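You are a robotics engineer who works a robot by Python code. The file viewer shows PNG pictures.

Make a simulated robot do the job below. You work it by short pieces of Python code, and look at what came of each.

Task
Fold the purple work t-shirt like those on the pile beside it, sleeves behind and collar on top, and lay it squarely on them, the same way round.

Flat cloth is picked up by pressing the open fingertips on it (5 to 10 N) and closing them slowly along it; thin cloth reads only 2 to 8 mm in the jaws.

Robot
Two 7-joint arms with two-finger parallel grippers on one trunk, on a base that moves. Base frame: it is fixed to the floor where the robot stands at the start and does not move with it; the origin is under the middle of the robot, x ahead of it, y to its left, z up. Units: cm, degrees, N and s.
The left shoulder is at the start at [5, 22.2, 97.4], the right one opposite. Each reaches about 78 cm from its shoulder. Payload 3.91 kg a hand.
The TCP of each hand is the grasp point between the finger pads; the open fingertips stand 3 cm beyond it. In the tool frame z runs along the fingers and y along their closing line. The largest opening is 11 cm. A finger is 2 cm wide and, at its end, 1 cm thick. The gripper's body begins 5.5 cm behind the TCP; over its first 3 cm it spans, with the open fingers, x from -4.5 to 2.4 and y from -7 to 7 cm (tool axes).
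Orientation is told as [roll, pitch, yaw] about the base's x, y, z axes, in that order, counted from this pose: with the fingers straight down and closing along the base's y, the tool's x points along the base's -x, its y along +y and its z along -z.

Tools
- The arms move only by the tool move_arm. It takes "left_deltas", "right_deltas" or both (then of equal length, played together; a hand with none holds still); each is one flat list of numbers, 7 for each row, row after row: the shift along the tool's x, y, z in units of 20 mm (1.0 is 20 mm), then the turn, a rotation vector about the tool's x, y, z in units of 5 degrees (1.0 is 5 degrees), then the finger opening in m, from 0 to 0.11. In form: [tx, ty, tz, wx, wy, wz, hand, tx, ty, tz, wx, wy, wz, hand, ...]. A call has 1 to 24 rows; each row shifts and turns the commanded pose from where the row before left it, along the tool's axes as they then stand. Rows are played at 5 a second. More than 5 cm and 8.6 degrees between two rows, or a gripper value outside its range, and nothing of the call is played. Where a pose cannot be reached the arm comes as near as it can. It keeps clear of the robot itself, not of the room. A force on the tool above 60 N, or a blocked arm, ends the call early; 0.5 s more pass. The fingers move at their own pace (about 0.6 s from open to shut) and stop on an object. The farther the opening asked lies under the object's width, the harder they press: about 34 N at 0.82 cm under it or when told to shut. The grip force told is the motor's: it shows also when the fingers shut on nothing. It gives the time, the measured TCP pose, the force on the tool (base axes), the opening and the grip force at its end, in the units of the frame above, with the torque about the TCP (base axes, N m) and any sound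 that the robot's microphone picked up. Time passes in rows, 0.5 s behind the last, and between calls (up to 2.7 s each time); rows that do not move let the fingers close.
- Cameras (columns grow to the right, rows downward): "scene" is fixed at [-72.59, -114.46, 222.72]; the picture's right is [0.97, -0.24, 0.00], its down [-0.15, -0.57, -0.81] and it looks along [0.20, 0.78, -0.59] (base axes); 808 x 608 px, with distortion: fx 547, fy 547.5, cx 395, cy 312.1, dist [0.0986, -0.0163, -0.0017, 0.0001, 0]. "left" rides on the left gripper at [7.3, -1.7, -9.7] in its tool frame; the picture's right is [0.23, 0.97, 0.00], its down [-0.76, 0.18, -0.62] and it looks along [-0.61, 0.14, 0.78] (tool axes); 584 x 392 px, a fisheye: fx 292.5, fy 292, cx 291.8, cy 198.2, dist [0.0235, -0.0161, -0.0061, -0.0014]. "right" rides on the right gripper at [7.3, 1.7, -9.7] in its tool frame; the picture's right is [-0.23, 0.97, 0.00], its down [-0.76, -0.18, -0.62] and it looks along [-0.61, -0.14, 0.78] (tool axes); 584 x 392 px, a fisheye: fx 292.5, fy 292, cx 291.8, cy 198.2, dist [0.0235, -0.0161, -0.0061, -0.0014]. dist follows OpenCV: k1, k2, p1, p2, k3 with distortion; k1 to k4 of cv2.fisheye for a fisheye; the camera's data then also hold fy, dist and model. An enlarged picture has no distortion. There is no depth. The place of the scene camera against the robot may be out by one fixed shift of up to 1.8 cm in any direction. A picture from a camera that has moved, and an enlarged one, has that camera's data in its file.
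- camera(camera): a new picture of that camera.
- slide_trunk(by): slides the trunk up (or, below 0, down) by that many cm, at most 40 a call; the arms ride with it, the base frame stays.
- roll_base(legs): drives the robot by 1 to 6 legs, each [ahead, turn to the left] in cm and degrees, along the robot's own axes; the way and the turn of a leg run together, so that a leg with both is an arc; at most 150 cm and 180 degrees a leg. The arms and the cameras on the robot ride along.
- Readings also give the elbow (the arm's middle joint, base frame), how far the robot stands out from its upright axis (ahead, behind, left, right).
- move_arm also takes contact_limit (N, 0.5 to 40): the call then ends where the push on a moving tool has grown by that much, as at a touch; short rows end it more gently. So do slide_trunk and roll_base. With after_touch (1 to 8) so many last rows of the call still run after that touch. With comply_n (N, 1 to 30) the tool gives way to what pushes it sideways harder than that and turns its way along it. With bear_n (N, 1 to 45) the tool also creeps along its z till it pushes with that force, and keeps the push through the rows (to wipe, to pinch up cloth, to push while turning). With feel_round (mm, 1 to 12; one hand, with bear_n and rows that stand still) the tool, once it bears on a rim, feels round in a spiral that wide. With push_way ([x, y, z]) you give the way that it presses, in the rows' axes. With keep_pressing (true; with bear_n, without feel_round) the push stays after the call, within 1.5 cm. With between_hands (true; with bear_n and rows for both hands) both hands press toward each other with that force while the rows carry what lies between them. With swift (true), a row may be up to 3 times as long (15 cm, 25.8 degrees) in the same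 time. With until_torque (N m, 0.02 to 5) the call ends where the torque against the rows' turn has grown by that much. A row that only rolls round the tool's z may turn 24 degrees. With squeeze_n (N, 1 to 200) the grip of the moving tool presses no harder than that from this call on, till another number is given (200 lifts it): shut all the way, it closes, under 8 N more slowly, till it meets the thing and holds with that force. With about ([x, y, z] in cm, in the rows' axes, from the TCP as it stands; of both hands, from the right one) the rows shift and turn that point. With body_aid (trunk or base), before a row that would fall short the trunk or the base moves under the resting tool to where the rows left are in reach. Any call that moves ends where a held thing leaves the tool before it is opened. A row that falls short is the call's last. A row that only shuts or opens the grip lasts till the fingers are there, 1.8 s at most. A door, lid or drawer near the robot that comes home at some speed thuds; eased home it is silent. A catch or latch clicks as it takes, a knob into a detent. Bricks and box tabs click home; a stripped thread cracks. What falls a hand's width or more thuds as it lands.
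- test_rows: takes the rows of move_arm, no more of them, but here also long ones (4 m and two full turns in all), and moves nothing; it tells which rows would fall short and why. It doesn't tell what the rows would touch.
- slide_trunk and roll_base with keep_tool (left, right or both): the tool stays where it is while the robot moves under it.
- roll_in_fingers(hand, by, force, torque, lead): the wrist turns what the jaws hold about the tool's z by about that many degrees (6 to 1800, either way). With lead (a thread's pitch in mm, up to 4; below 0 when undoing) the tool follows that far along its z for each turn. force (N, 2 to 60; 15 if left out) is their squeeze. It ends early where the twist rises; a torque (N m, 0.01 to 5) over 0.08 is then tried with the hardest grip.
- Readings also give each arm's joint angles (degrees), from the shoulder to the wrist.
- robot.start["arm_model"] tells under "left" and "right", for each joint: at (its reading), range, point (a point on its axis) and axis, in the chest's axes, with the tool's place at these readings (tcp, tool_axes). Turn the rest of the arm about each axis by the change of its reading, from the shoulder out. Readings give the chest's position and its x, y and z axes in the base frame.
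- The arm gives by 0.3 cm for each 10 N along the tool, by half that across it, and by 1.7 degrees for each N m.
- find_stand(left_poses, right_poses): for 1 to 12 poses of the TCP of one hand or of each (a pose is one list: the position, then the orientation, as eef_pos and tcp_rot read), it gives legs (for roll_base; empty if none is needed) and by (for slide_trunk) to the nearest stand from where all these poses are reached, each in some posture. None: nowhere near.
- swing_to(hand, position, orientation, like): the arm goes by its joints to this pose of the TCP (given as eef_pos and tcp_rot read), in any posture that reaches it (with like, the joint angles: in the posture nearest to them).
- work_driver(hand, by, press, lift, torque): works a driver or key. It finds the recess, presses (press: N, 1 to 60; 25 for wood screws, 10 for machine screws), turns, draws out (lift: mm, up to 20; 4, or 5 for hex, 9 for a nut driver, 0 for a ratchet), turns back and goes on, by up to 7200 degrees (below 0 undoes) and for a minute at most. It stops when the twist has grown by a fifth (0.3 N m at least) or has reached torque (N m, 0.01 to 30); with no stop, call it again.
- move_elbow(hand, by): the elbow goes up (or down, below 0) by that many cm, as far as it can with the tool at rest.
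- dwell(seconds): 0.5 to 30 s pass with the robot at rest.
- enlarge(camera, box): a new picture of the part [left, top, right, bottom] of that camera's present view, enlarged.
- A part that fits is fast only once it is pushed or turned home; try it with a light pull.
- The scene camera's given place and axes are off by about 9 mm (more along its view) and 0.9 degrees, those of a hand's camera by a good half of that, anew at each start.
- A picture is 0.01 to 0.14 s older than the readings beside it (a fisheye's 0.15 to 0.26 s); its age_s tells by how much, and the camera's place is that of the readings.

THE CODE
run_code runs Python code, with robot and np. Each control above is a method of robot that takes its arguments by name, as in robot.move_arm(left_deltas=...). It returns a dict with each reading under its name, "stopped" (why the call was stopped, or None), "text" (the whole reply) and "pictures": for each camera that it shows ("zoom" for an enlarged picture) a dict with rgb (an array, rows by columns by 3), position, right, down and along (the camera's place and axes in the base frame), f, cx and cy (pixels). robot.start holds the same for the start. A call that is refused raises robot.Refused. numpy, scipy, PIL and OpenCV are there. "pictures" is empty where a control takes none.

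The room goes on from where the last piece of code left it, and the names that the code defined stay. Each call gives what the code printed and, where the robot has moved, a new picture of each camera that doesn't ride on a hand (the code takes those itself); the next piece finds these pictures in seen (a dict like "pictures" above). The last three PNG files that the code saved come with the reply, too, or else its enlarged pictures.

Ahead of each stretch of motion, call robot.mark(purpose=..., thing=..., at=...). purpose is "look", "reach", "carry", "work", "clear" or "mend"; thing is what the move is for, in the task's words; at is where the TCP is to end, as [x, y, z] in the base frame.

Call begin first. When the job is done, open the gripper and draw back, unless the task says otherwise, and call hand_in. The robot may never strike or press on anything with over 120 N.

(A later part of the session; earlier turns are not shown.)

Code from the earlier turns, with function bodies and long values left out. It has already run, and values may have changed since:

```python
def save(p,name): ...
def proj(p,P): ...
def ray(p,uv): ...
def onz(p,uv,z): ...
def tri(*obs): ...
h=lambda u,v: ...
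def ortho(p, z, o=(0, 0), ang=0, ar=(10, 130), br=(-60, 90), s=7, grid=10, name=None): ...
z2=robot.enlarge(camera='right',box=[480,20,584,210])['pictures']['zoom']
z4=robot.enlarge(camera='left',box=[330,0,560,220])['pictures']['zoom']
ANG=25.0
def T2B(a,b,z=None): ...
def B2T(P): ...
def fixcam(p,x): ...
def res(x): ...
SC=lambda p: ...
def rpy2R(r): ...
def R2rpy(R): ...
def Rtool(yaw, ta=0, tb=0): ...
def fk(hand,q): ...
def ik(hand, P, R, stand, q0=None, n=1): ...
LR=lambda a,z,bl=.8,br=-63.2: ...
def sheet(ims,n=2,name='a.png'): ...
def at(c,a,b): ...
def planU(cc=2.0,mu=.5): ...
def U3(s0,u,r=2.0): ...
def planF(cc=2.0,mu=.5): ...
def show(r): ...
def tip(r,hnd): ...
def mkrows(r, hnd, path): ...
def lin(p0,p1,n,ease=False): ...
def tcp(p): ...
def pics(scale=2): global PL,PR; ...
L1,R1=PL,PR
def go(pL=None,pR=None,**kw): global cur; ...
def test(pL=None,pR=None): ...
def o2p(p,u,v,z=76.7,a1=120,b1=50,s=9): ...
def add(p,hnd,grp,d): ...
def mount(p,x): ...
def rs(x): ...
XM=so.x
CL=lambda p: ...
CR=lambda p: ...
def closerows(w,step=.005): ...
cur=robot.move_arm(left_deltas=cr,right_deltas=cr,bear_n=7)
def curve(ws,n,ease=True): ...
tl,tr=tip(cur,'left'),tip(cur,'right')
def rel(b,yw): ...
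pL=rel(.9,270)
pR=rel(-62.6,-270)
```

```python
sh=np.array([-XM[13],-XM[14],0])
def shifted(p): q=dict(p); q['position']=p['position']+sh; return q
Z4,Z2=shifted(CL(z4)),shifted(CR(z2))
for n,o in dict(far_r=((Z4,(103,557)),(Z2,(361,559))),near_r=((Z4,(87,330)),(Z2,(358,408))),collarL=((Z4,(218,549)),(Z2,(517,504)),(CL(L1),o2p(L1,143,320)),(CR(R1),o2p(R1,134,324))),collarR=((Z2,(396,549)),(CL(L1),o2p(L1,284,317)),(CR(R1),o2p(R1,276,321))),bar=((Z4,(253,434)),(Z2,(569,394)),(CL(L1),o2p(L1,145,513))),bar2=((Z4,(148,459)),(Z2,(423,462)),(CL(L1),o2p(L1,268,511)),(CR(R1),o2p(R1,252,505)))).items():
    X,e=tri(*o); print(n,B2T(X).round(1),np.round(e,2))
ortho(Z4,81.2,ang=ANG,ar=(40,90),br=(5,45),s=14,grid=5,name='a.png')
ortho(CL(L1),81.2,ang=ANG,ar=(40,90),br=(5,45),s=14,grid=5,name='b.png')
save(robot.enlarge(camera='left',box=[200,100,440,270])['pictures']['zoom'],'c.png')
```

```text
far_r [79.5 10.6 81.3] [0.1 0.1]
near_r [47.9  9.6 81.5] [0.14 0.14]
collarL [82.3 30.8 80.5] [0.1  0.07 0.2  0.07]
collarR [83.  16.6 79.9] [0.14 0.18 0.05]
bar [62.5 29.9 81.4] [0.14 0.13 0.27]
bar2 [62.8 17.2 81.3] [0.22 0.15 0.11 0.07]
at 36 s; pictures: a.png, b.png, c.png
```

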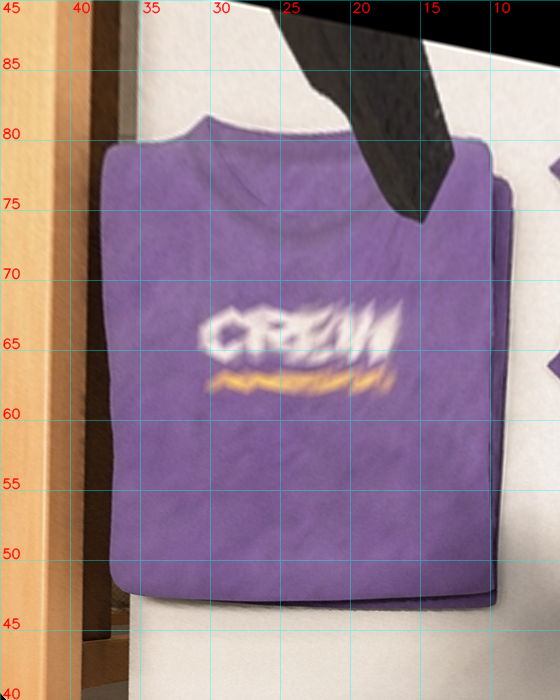

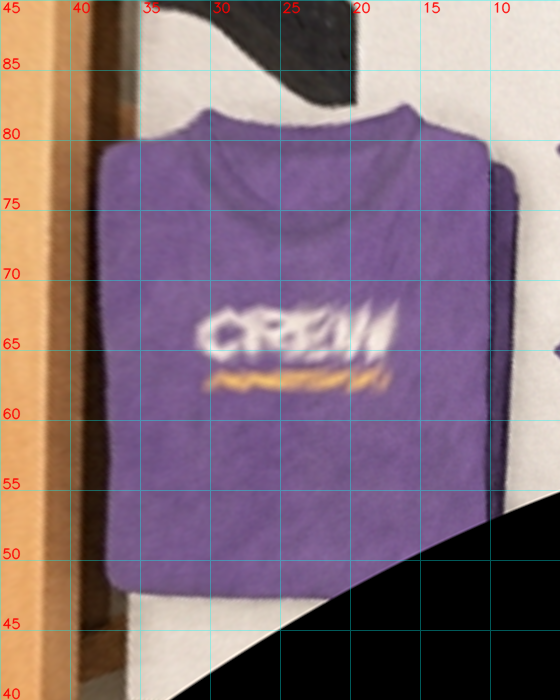

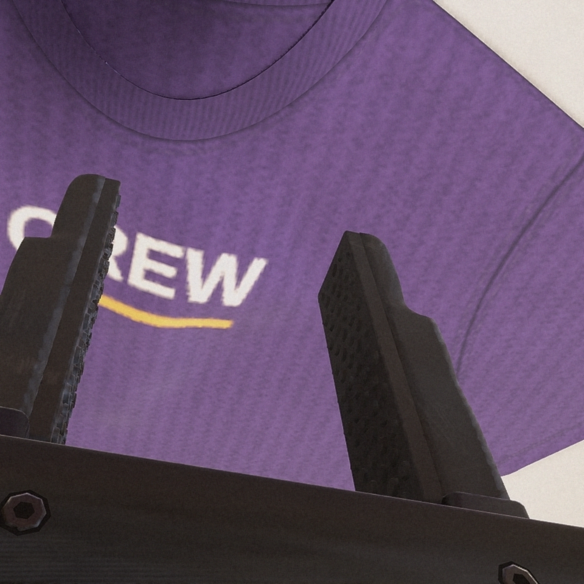

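```python
tl,tr=tip(cur,'left'),tip(cur,'right')
gL=[71.5,0.4,79.0,270,0,0,.05]; gR=[70.7,-61.3,79.0,-270,0,0,.05]
pL=curve([list(tl)+[270,0,0,.05],[69.8,.5,86,270,0,0,.05],gL],9)
pR=curve([list(tr)+[-270,0,0,.05],[69.2,-61.5,86,-270,0,0,.05],gR],9)
if test(pL,pR):
    robot.mark(purpose='reach',thing='purple work t-shirt',at=tcp([71.5,0.4,78.2,270,0,0]))
    go(pL,pR)
    still=[0,0,0,0,0,0,.05]*5
    cur=robot.move_arm(left_deltas=still,right_deltas=still,bear_n=7); show(cur); pics()
```

```text
every row is in reach
stopped: None t 38.5
left tip T [71.56  0.44 79.05] rpy [0.2, 0.1, -64.9] F [-0.8 -0.3 -0.2] open 5.04 grip 0.0 q [93.2, 41.5, -109.7, 66.3, -80.7, 74.9, 113.4] elbow [ 45.  10. 108.]
right tip T [ 70.75 -61.32  78.98] rpy [-0.1, 0.2, 115.0] F [ 1.4 -0.4  1.1] open 5.02 grip 0.1 q [94.5, 41.5, -111.7, 69.3, -80.1, 73.8, 115.7] elbow [ 45. -71. 109.]
base T [ 16.7 -30.9] -0.4 chest [ 16.4 -30.9 107.5] out [61.0, 29.0, 47.0, 47.0]
stopped: None t 39.8
left tip T [71.58  0.38 78.23] rpy [0.3, 0.0, -64.9] F [-1.3 -0.2  6.2] open 4.96 grip 0.1 q [92.2, 41.1, -109.7, 65.6, -80.8, 73.9, 113.1] elbow [ 45.   9. 108.]
right tip T [ 70.77 -61.35  78.27] rpy [-0.2, 0.2, 114.9] F [ 1.1 -0.8  5.8] open 5.02 grip 0.0 q [93.6, 41.2, -111.7, 68.7, -80.4, 73.0, 115.6] elbow [ 45. -71. 108.]
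base T [ 16.7 -30.9] -0.4 chest [ 16.3 -30.9 107.5] out [61.0, 29.0, 47.0, 47.0]
at 40 s; pictures: scene, l.png, r.png
```

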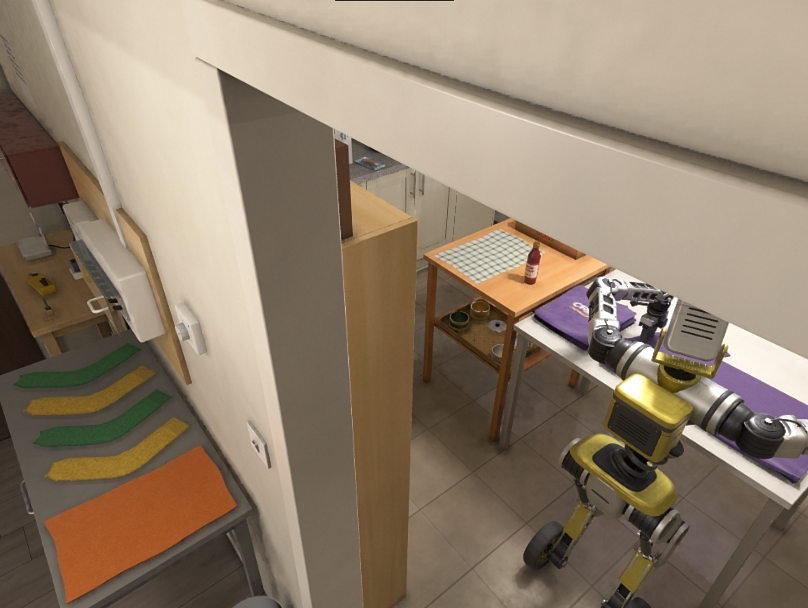

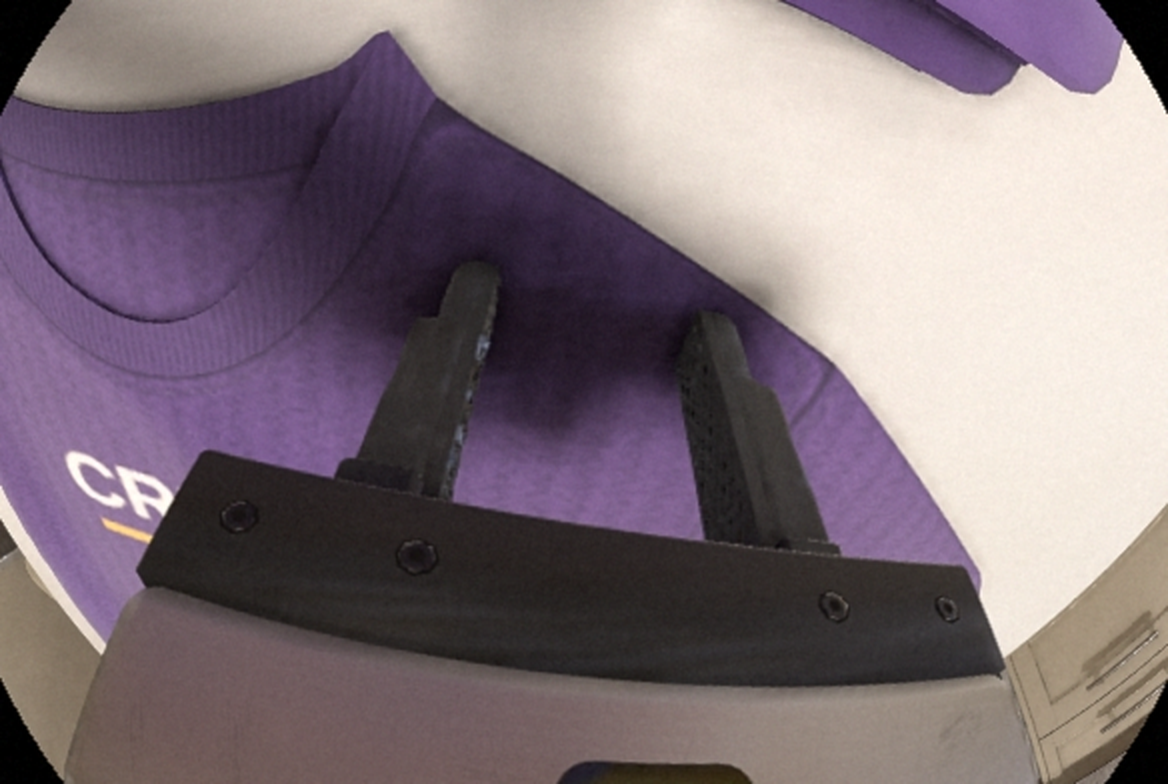

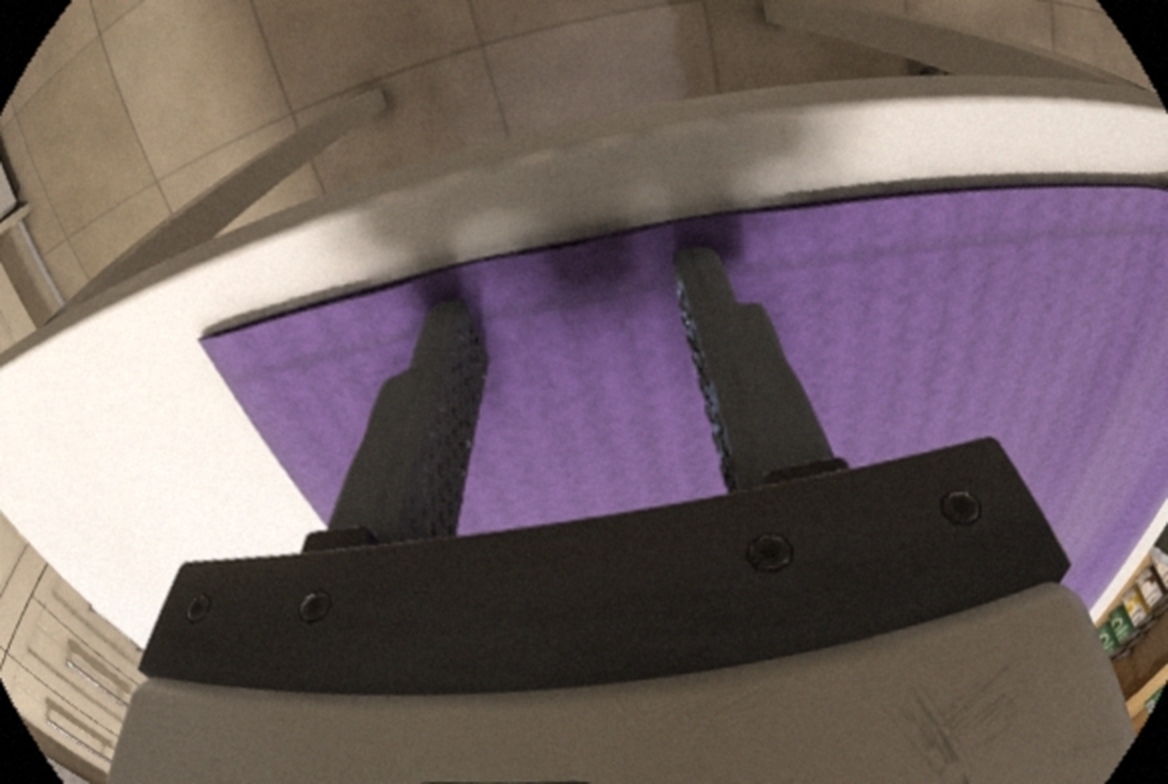

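```python
cr=[float(v) for o in (.044,.038,.032,.026,.02,.014,0,0) for v in (0,0,0,0,0,0,o)]
cur=robot.move_arm(left_deltas=cr,right_deltas=cr,bear_n=7); show(cur)
r=robot.enlarge(camera='right',box=[240,95,330,185]); save(r['pictures']['zoom'],'b.png')
if min(cur['left_opening'],cur['right_opening'])>0.25:
    tl,tr=tip(cur,'left'),tip(cur,'right')
    pL=curve([list(tl)+[270,0,0,0],[69.5,0.6,84.5,270,0,0,0],[62,0.8,96,270,0,0,0],[50,0.8,103,270,0,0,0]],16)
    pR=curve([list(tr)+[-270,0,0,0],[68.7,-61.6,84.5,-270,0,0,0],[61.3,-61.8,96,-270,0,0,0],[49.3,-61.8,103,-270,0,0,0]],16)
    if test(pL,pR):
        robot.mark(purpose='work',thing='purple work t-shirt',at=tcp(pL[-1]))
        go(pL,pR); pics()
```

```text
stopped: None t 47.6
left tip T [71.59  0.33 78.24] rpy [0.4, -0.1, -65.0] F [-0.4 -0.8  5.2] open 0.46 grip 3.9 q [92.1, 41.1, -109.6, 65.6, -80.8, 73.9, 113.0] elbow [ 45.   9. 108.]
right tip T [ 70.79 -61.32  78.27] rpy [-0.4, 0.0, 114.8] F [-2.  -0.7  7.6] open 0.52 grip 5.6 q [93.4, 41.4, -111.4, 68.9, -80.5, 72.9, 115.7] elbow [ 45. -71. 108.]
base T [ 16.7 -30.9] -0.4 chest [ 16.3 -30.9 107.5] out [61.0, 29.0, 47.0, 47.0]
every row is in reach
stopped: None t 51.3
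left tip T [ 50.04   0.83 102.72] rpy [-0.4, -0.2, -65.0] F [-0.9  0.1 -0.1] open 0.32 grip 33.8 q [127.6, 72.1, -97.5, 115.1, -66.4, 110.5, 136.7] elbow [ 30.  19. 114.]
right tip T [ 49.42 -61.81 102.76] rpy [0.2, 0.0, 114.8] F [-0.7 -0.4 -1.2] open 0.52 grip 4.5 q [129.7, 71.4, -99.4, 116.7, -65.1, 109.5, 138.6] elbow [ 30. -81. 114.]
base T [ 16.7 -30.9] -0.4 chest [ 16.4 -30.9 107.4] out [39.0, 29.0, 56.0, 56.0]
at 51 s; pictures: scene, b.png, l.png, r.png
```

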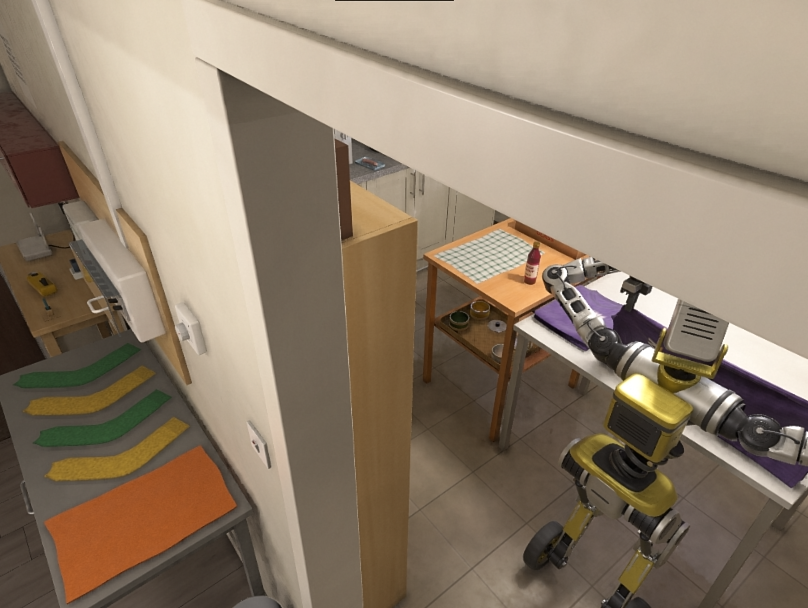

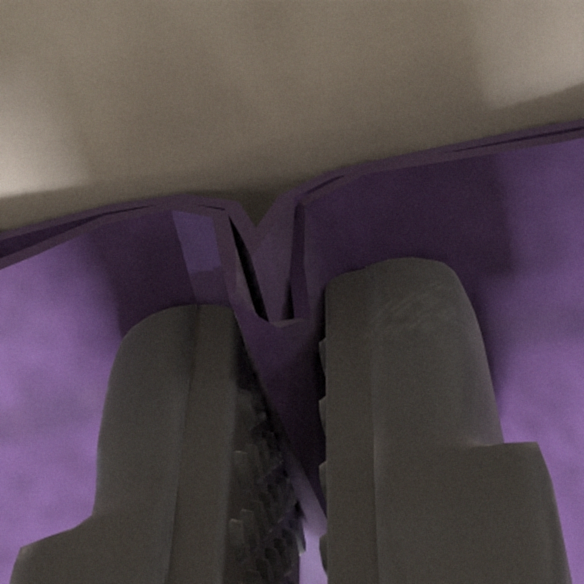

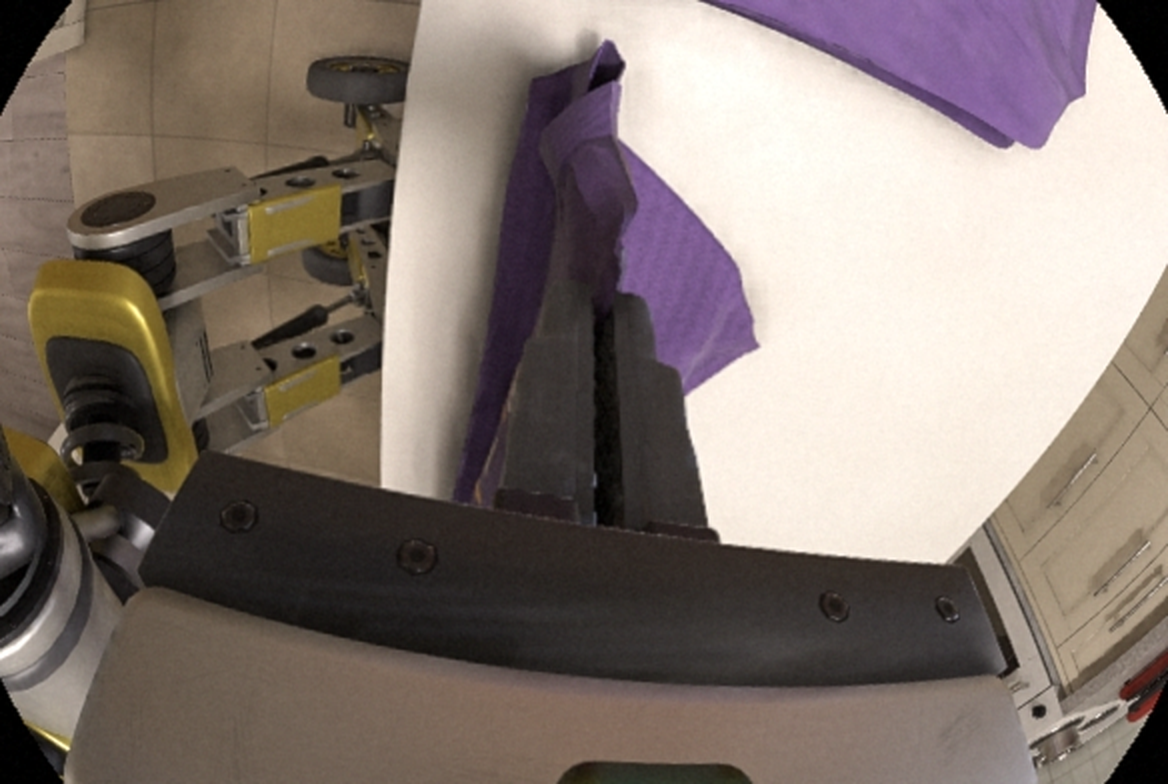

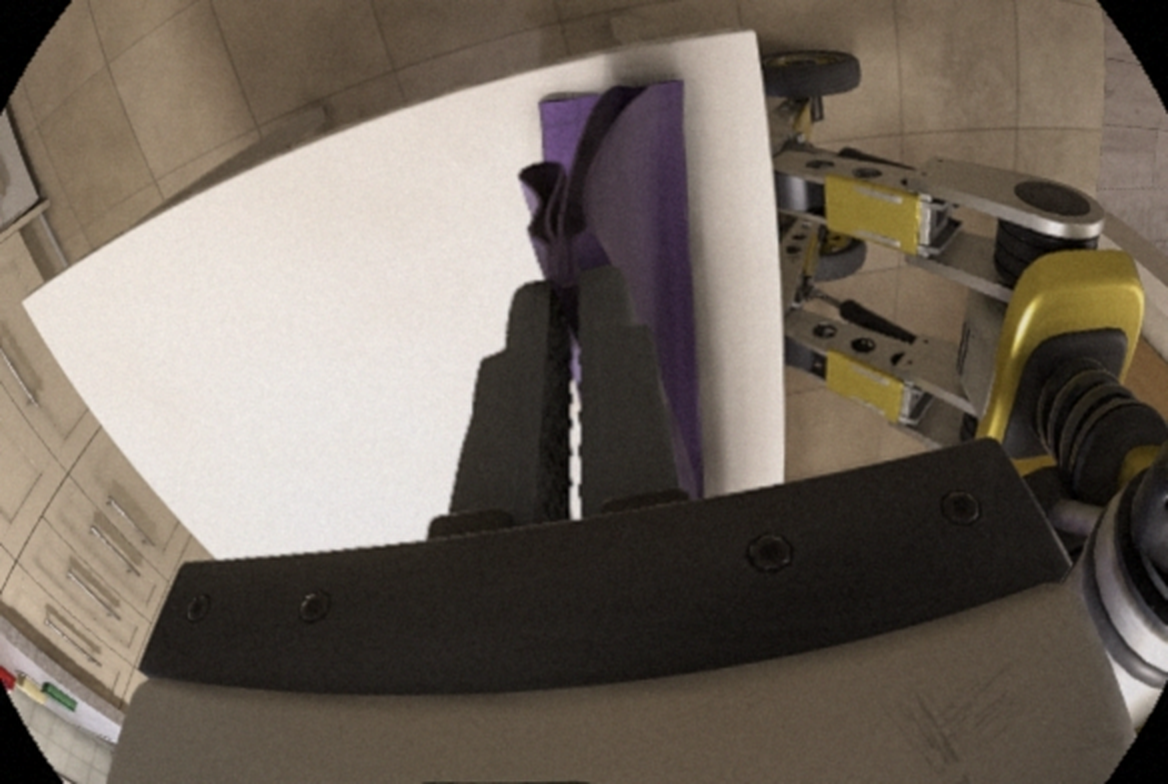

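```python
za=robot.enlarge(camera='left',box=[220,10,420,230])['pictures']['zoom']; save(za,'a.png')
zb=robot.enlarge(camera='right',box=[210,20,390,200])['pictures']['zoom']; save(zb,'b.png')
for nm,p,uv in [('sleeve tip',CL(PL),h(759,347)),('sleeve bend',CL(PL),h(738,265)),('fold L',CL(PL),h(532,78)),('fold R',CR(PR),h(682,81)),('flap R',CR(PR),h(540,102)),('fold Lm',CL(PL),h(455,498)),('fold Rm',CR(PR),h(703,495))]: print(nm,B2T(onz(p,uv,78.5)).round(1))
save(robot.enlarge(camera='scene',box=[580,250,808,500])['pictures']['zoom'],'c.png')
```

```text
sleeve tip [ 66.8 -12.7  78.5]
sleeve bend [62.6 -6.6 78.5]
fold L [46.   2.6 78.5]
fold R [ 42.4 -62.5  78.5]
flap R [ 51.2 -63.1  78.5]
fold Lm [ 45.4 -36.1  78.5]
fold Rm [ 45.8 -25.4  78.5]
at 53 s; pictures: a.png, b.png, c.png
```

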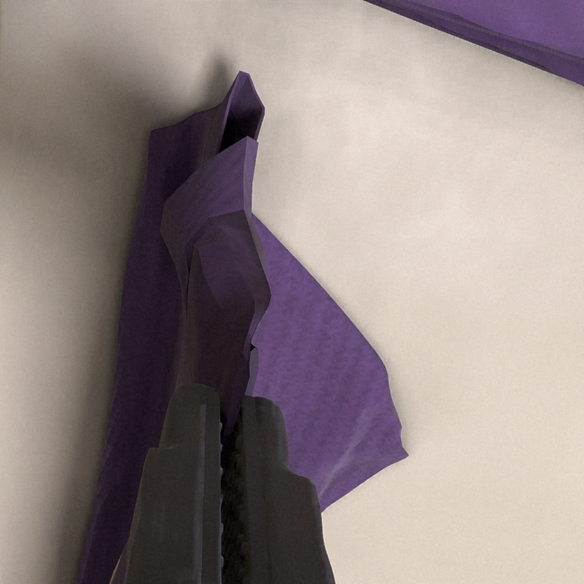

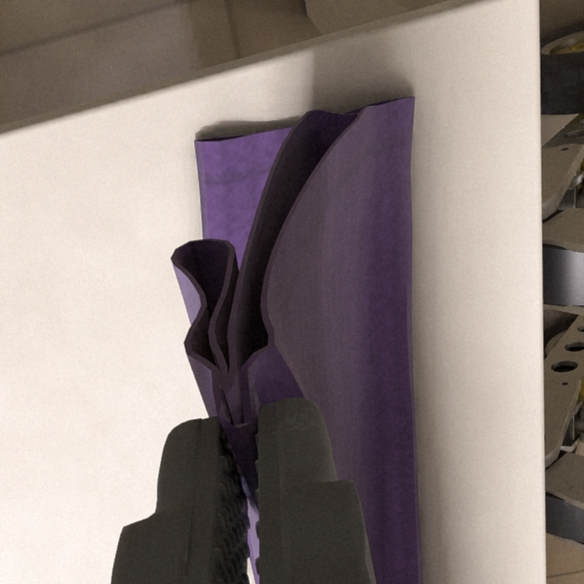

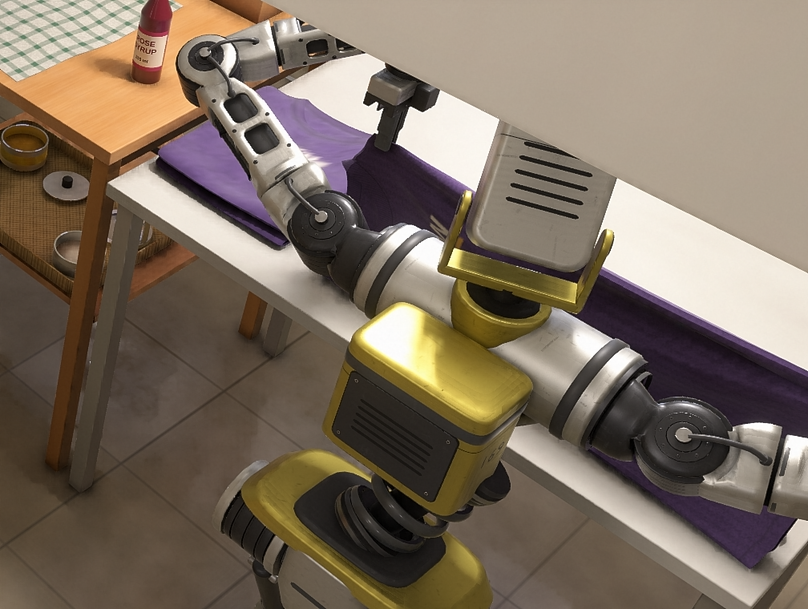

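```python
tl,tr=tip(cur,'left'),tip(cur,'right')
pL=curve([list(tl)+[270,0,0,0],[58.5,0.95,90.5,270,-3,0,0],[66.3,0.95,82.3,270,-8,0,0],[70.6,0.9,79.5,270,-10,0,0]],18)
pR=curve([list(tr)+[-270,0,0,0],[57.7,-61.9,90.5,-270,-3,0,0],[65.5,-61.9,82.3,-270,-8,0,0],[69.8,-61.9,79.5,-270,-10,0,0]],18)
if test(pL,pR):
    robot.mark(purpose='work',thing='purple work t-shirt',at=tcp(pL[-1]))
    go(pL,pR); pics()
    save(robot.enlarge(camera='scene',box=[580,250,808,500])['pictures']['zoom'],'a.png')
```

```text
every row is in reach
stopped: None t 57.0
left tip T [70.68  1.   79.52] rpy [-9.7, 0.2, -64.9] F [-1.1 -1.6  0.1] open 0.32 grip 34.5 q [91.4, 35.5, -108.5, 53.4, -75.8, 86.0, 106.2] elbow [ 47.   7. 108.]
right tip T [ 69.64 -61.79  79.44] rpy [9.8, -0.1, 115.2] F [-0.5 -1.3  0.5] open 0.52 grip 5.2 q [93.5, 36.3, -111.9, 58.2, -73.5, 84.0, 108.7] elbow [ 46. -69. 108.]
base T [ 16.7 -30.9] -0.4 chest [ 16.4 -30.9 107.5] out [63.0, 29.0, 44.0, 45.0]
at 59 s; pictures: scene, l.png, r.png, a.png
```

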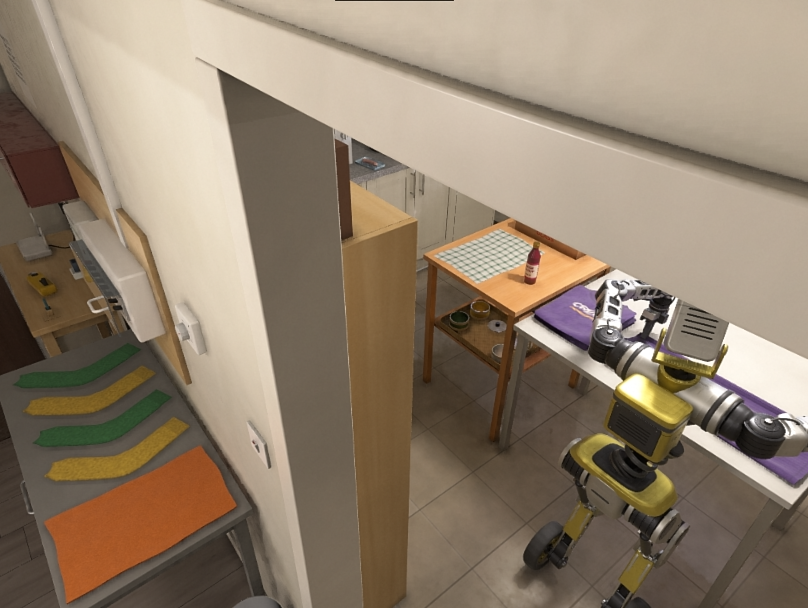

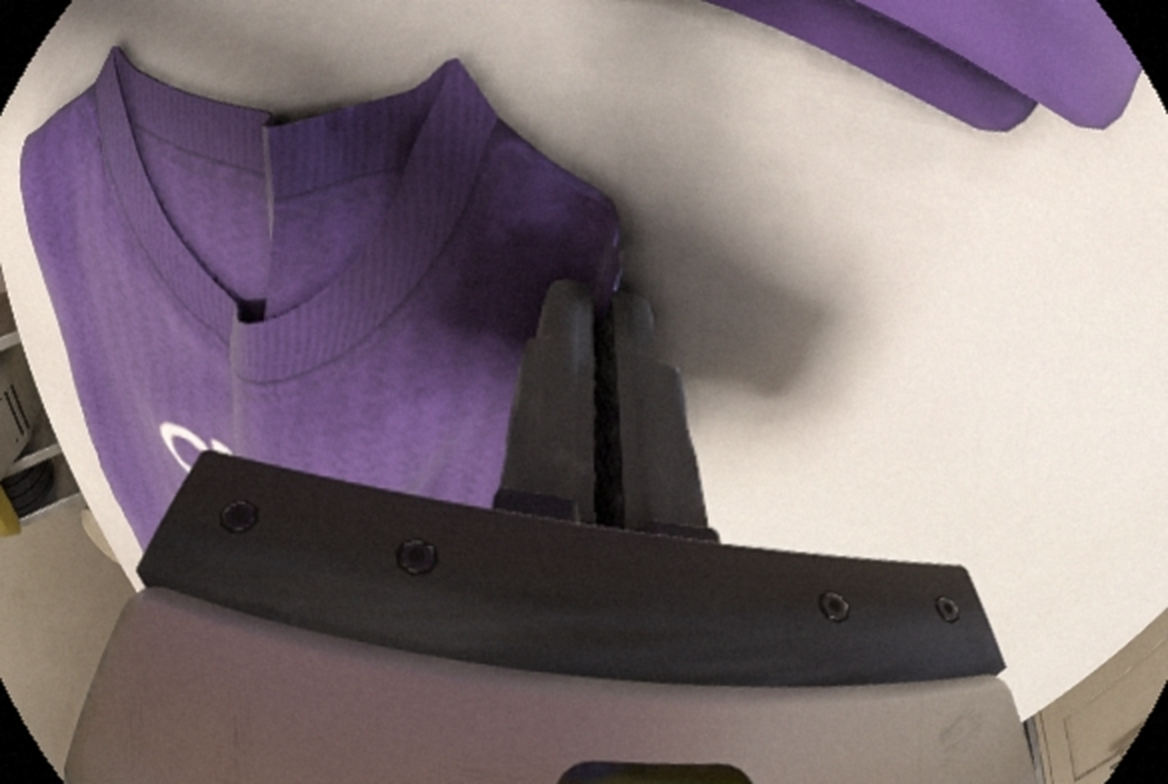

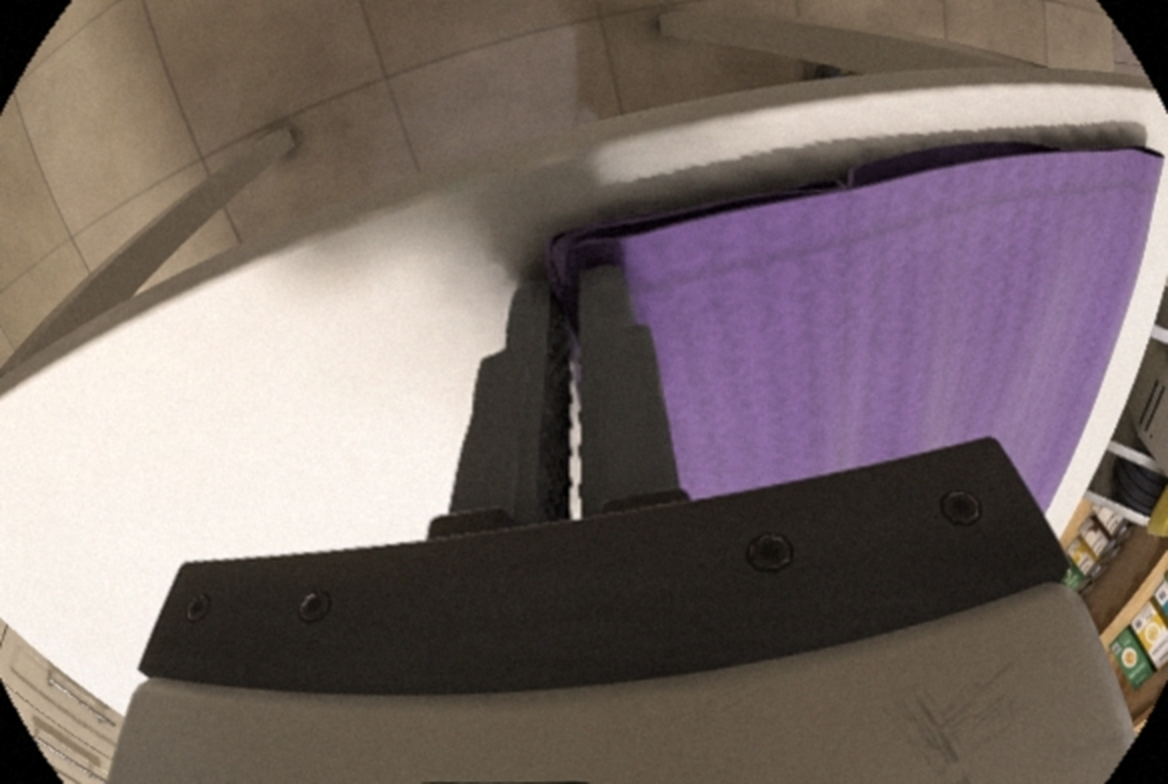

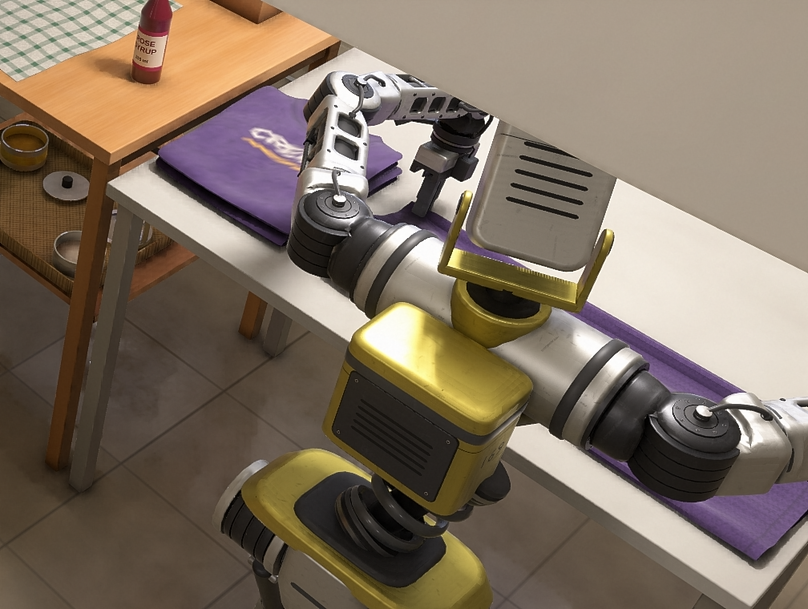

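```python
for nm,p,uv,z in [('cN',CL(PL),h(116,46),78.3),('cF',CL(PL),h(457,59),78.5),('fold L',CL(PL),h(25,140),78.8),('fold L2',CL(PL),h(140,548),78.8),('fold R',CR(PR),h(1161,153),78.8),('fold R2',CR(PR),h(1048,512),78.8),('flap R',CR(PR),h(850,178),78.3)]: print(nm,B2T(onz(p,uv,z)).round(1))
ortho(CL(PL),78.7,ang=ANG,ar=(38,80),br=(-22,12),s=16,grid=5,name='l.png'); ortho(CR(PR),78.7,ang=ANG,ar=(38,80),br=(-70,-40),s=16,grid=5,name='r.png')
save(robot.enlarge(camera='right',box=[270,50,584,160])['pictures']['zoom'],'a.png')
```

```text
cN [52.8  6.  78.3]
cF [65.9  6.3 78.5]
fold L [46.1  2.3 78.8]
fold L2 [ 45.5 -25.2  78.8]
fold R [ 43.1 -62.3  78.8]
fold R2 [ 43.9 -39.   78.8]
flap R [ 61.  -62.9  78.3]
at 62 s; pictures: l.png, r.png, a.png
```

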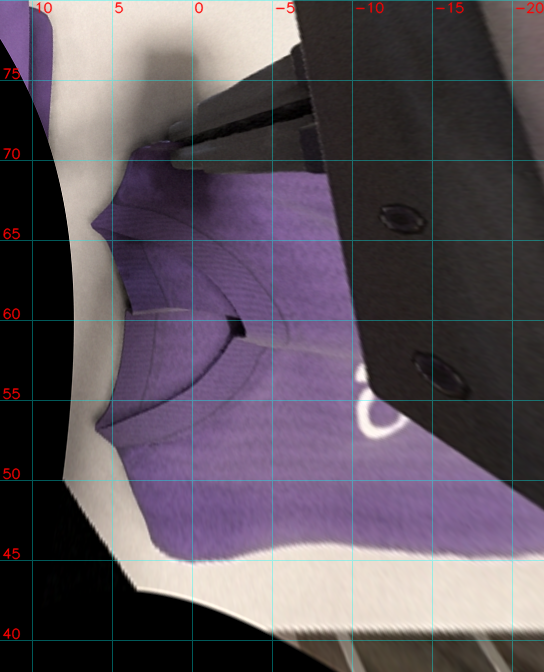

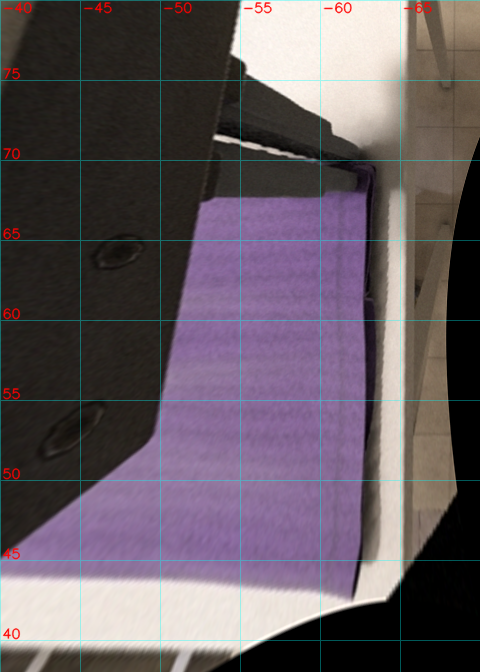

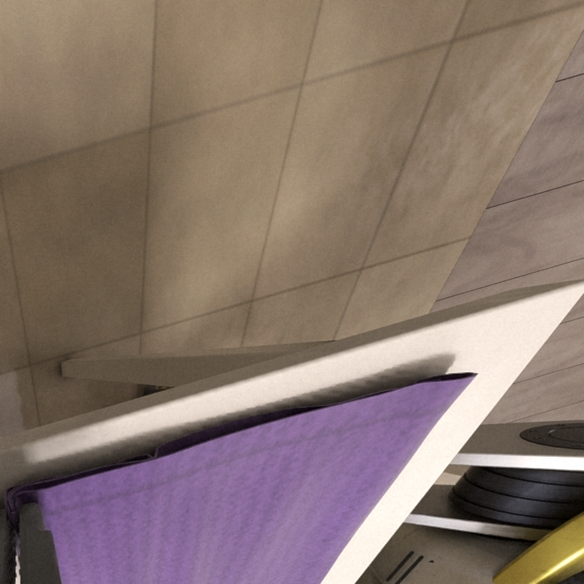

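```python
tl,tr=tip(cur,'left'),tip(cur,'right')
pL=lin(list(tl)+[270,-10,0,0],[73.2,0.9,79.4,270,-6,0,0],4)
pR=lin(list(tr)+[-270,-10,0,0],[70.0,-61.8,79.4,-270,-6,0,0],4)
if test(pL,pR):
    robot.mark(purpose='work',thing='purple work t-shirt',at=tcp(pL[-1]))
    go(pL,pR); pics()
    ortho(CL(PL),78.7,ang=ANG,ar=(38,80),br=(-22,12),s=16,grid=5,name='a.png')
```

```text
every row is in reach
stopped: None t 65.7
left tip T [73.19  0.93 79.48] rpy [-6.0, 0.1, -64.8] F [-2.3 -1.   0.7] open 0.32 grip 33.7 q [90.6, 32.6, -107.6, 47.7, -76.4, 83.5, 103.7] elbow [ 48.   6. 107.]
right tip T [ 70.1  -61.84  79.38] rpy [6.4, 0.1, 115.1] F [-0.8 -1.5  2. ] open 0.52 grip 4.8 q [94.1, 38.2, -111.9, 61.9, -75.4, 80.6, 110.7] elbow [ 46. -70. 108.]
base T [ 16.7 -30.9] -0.4 chest [ 16.4 -30.9 107.5] out [64.0, 29.0, 43.0, 46.0]
at 66 s; pictures: scene, l.png, r.png, a.png
```

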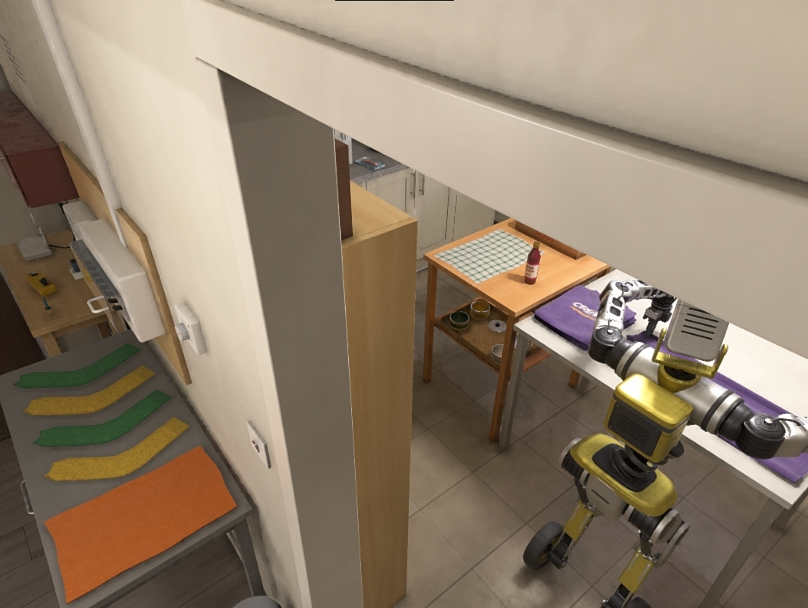

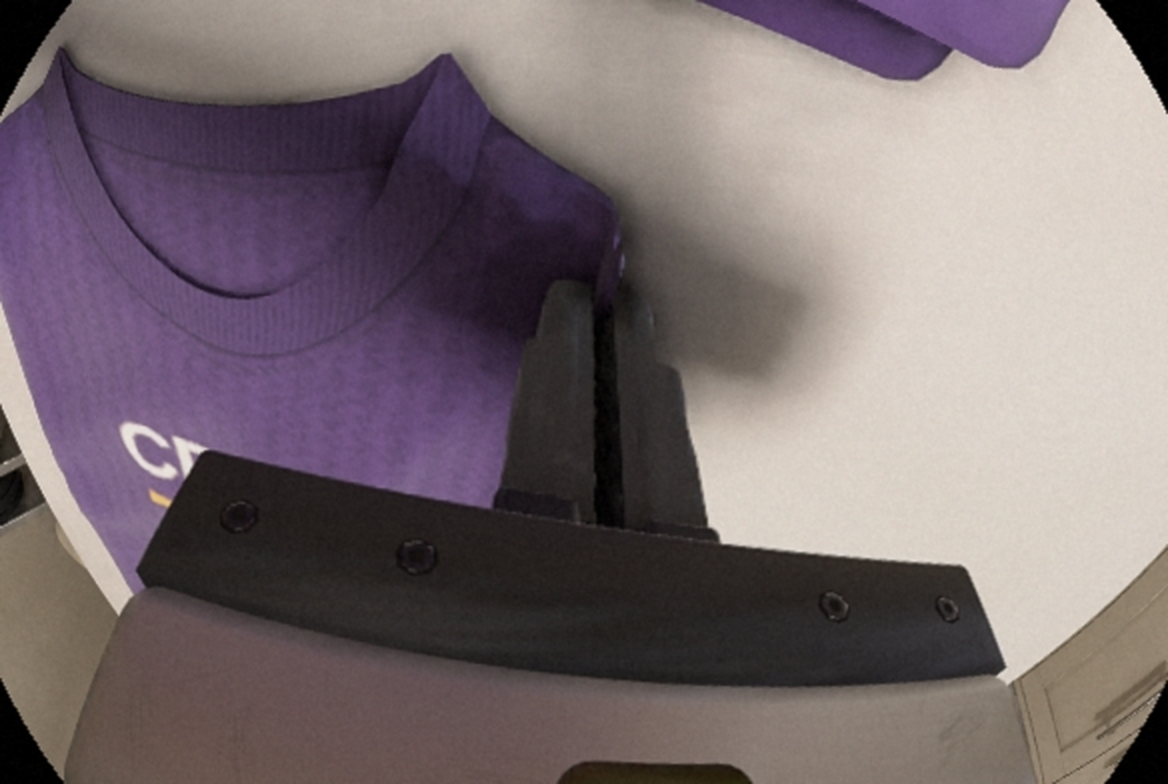

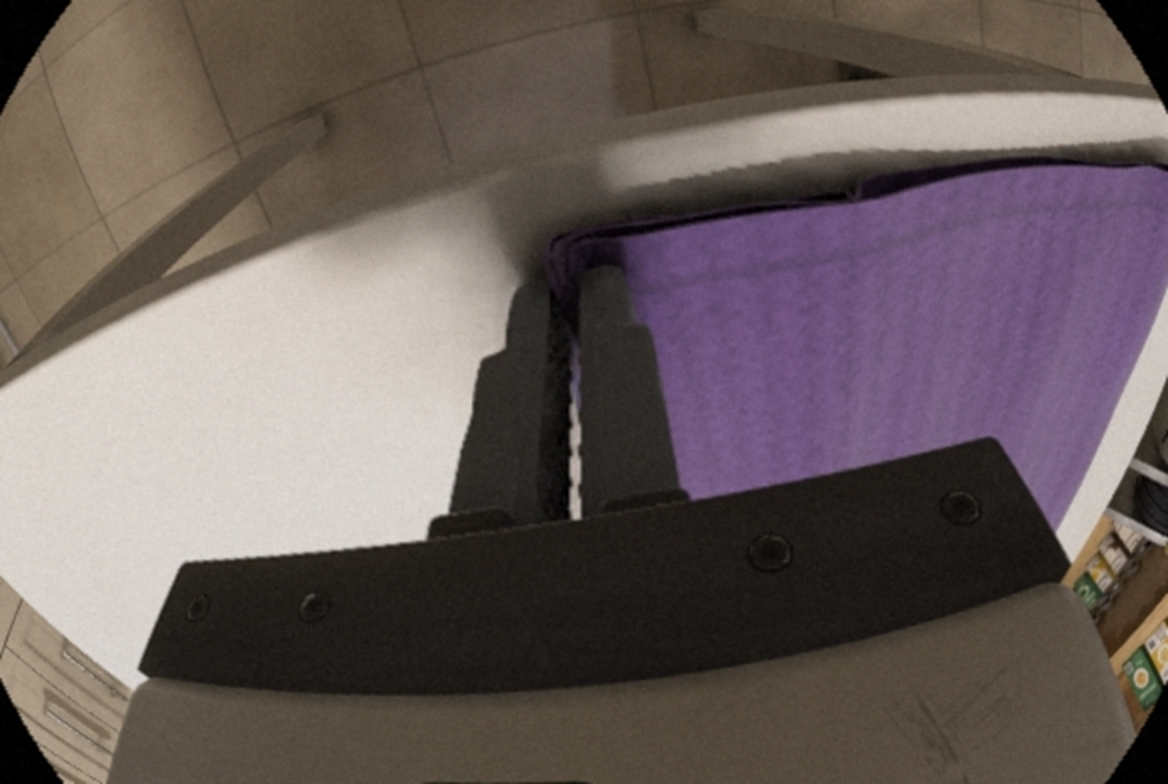

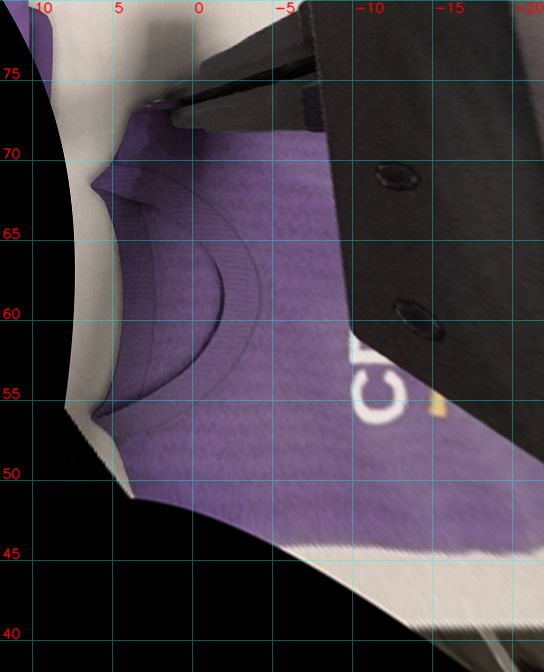

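```python
def rel2(a,b,yw,end):
    w=[[a+.2,b,79.5,yw,-5,0,.015],[a+.6,b,79.8,yw,-4,0,.028],[a+.8,b,80.6,yw,-3,0,.035],[a+.8,b,82.2,yw,-1,0,.04]]
    return w+curve([w[-1],[a-.5,b+(end[1]-b)*.12,89,yw,0,0,.05],end],10)
pL=rel2(73.2,.9,270,[60,-7,99,255,0,0,.06]); pR=rel2(70.1,-61.8,-270,[66,-54,99,-255,0,0,.06])
if test(pL,pR):
    robot.mark(purpose='clear',thing='purple work t-shirt',at=tcp(pL[-1]))
    go(pL,pR); pics()
    L4,R4=CL(PL),CR(PR)
    a=ortho(L4,78.9,ang=ANG,ar=(35,85),br=(-70,15),s=12,grid=5); b=ortho(R4,78.9,ang=ANG,ar=(35,85),br=(-70,15),s=12,grid=5); sheet([a,b],1,'a.png')
```

```text
every row is in reach
stopped: None t 69.1
left tip T [59.96 -6.86 99.04] rpy [0.0, -0.2, -80.1] F [-2.  -0.2  1.2] open 5.82 grip 0.0 q [119.2, 50.8, -103.1, 99.6, -70.2, 96.6, 122.9] elbow [ 39.  13. 117.]
right tip T [ 65.95 -54.01  98.98] rpy [0.0, 0.1, 130.0] F [-0.3 -2.1 -0.6] open 5.92 grip 0.0 q [116.4, 40.6, -104.7, 82.8, -70.8, 95.4, 115.4] elbow [ 43. -71. 118.]
base T [ 16.7 -30.9] -0.4 chest [ 16.4 -30.9 107.5] out [56.0, 29.0, 51.0, 47.0]
at 69 s; pictures: scene, l.png, r.png, a.png
```

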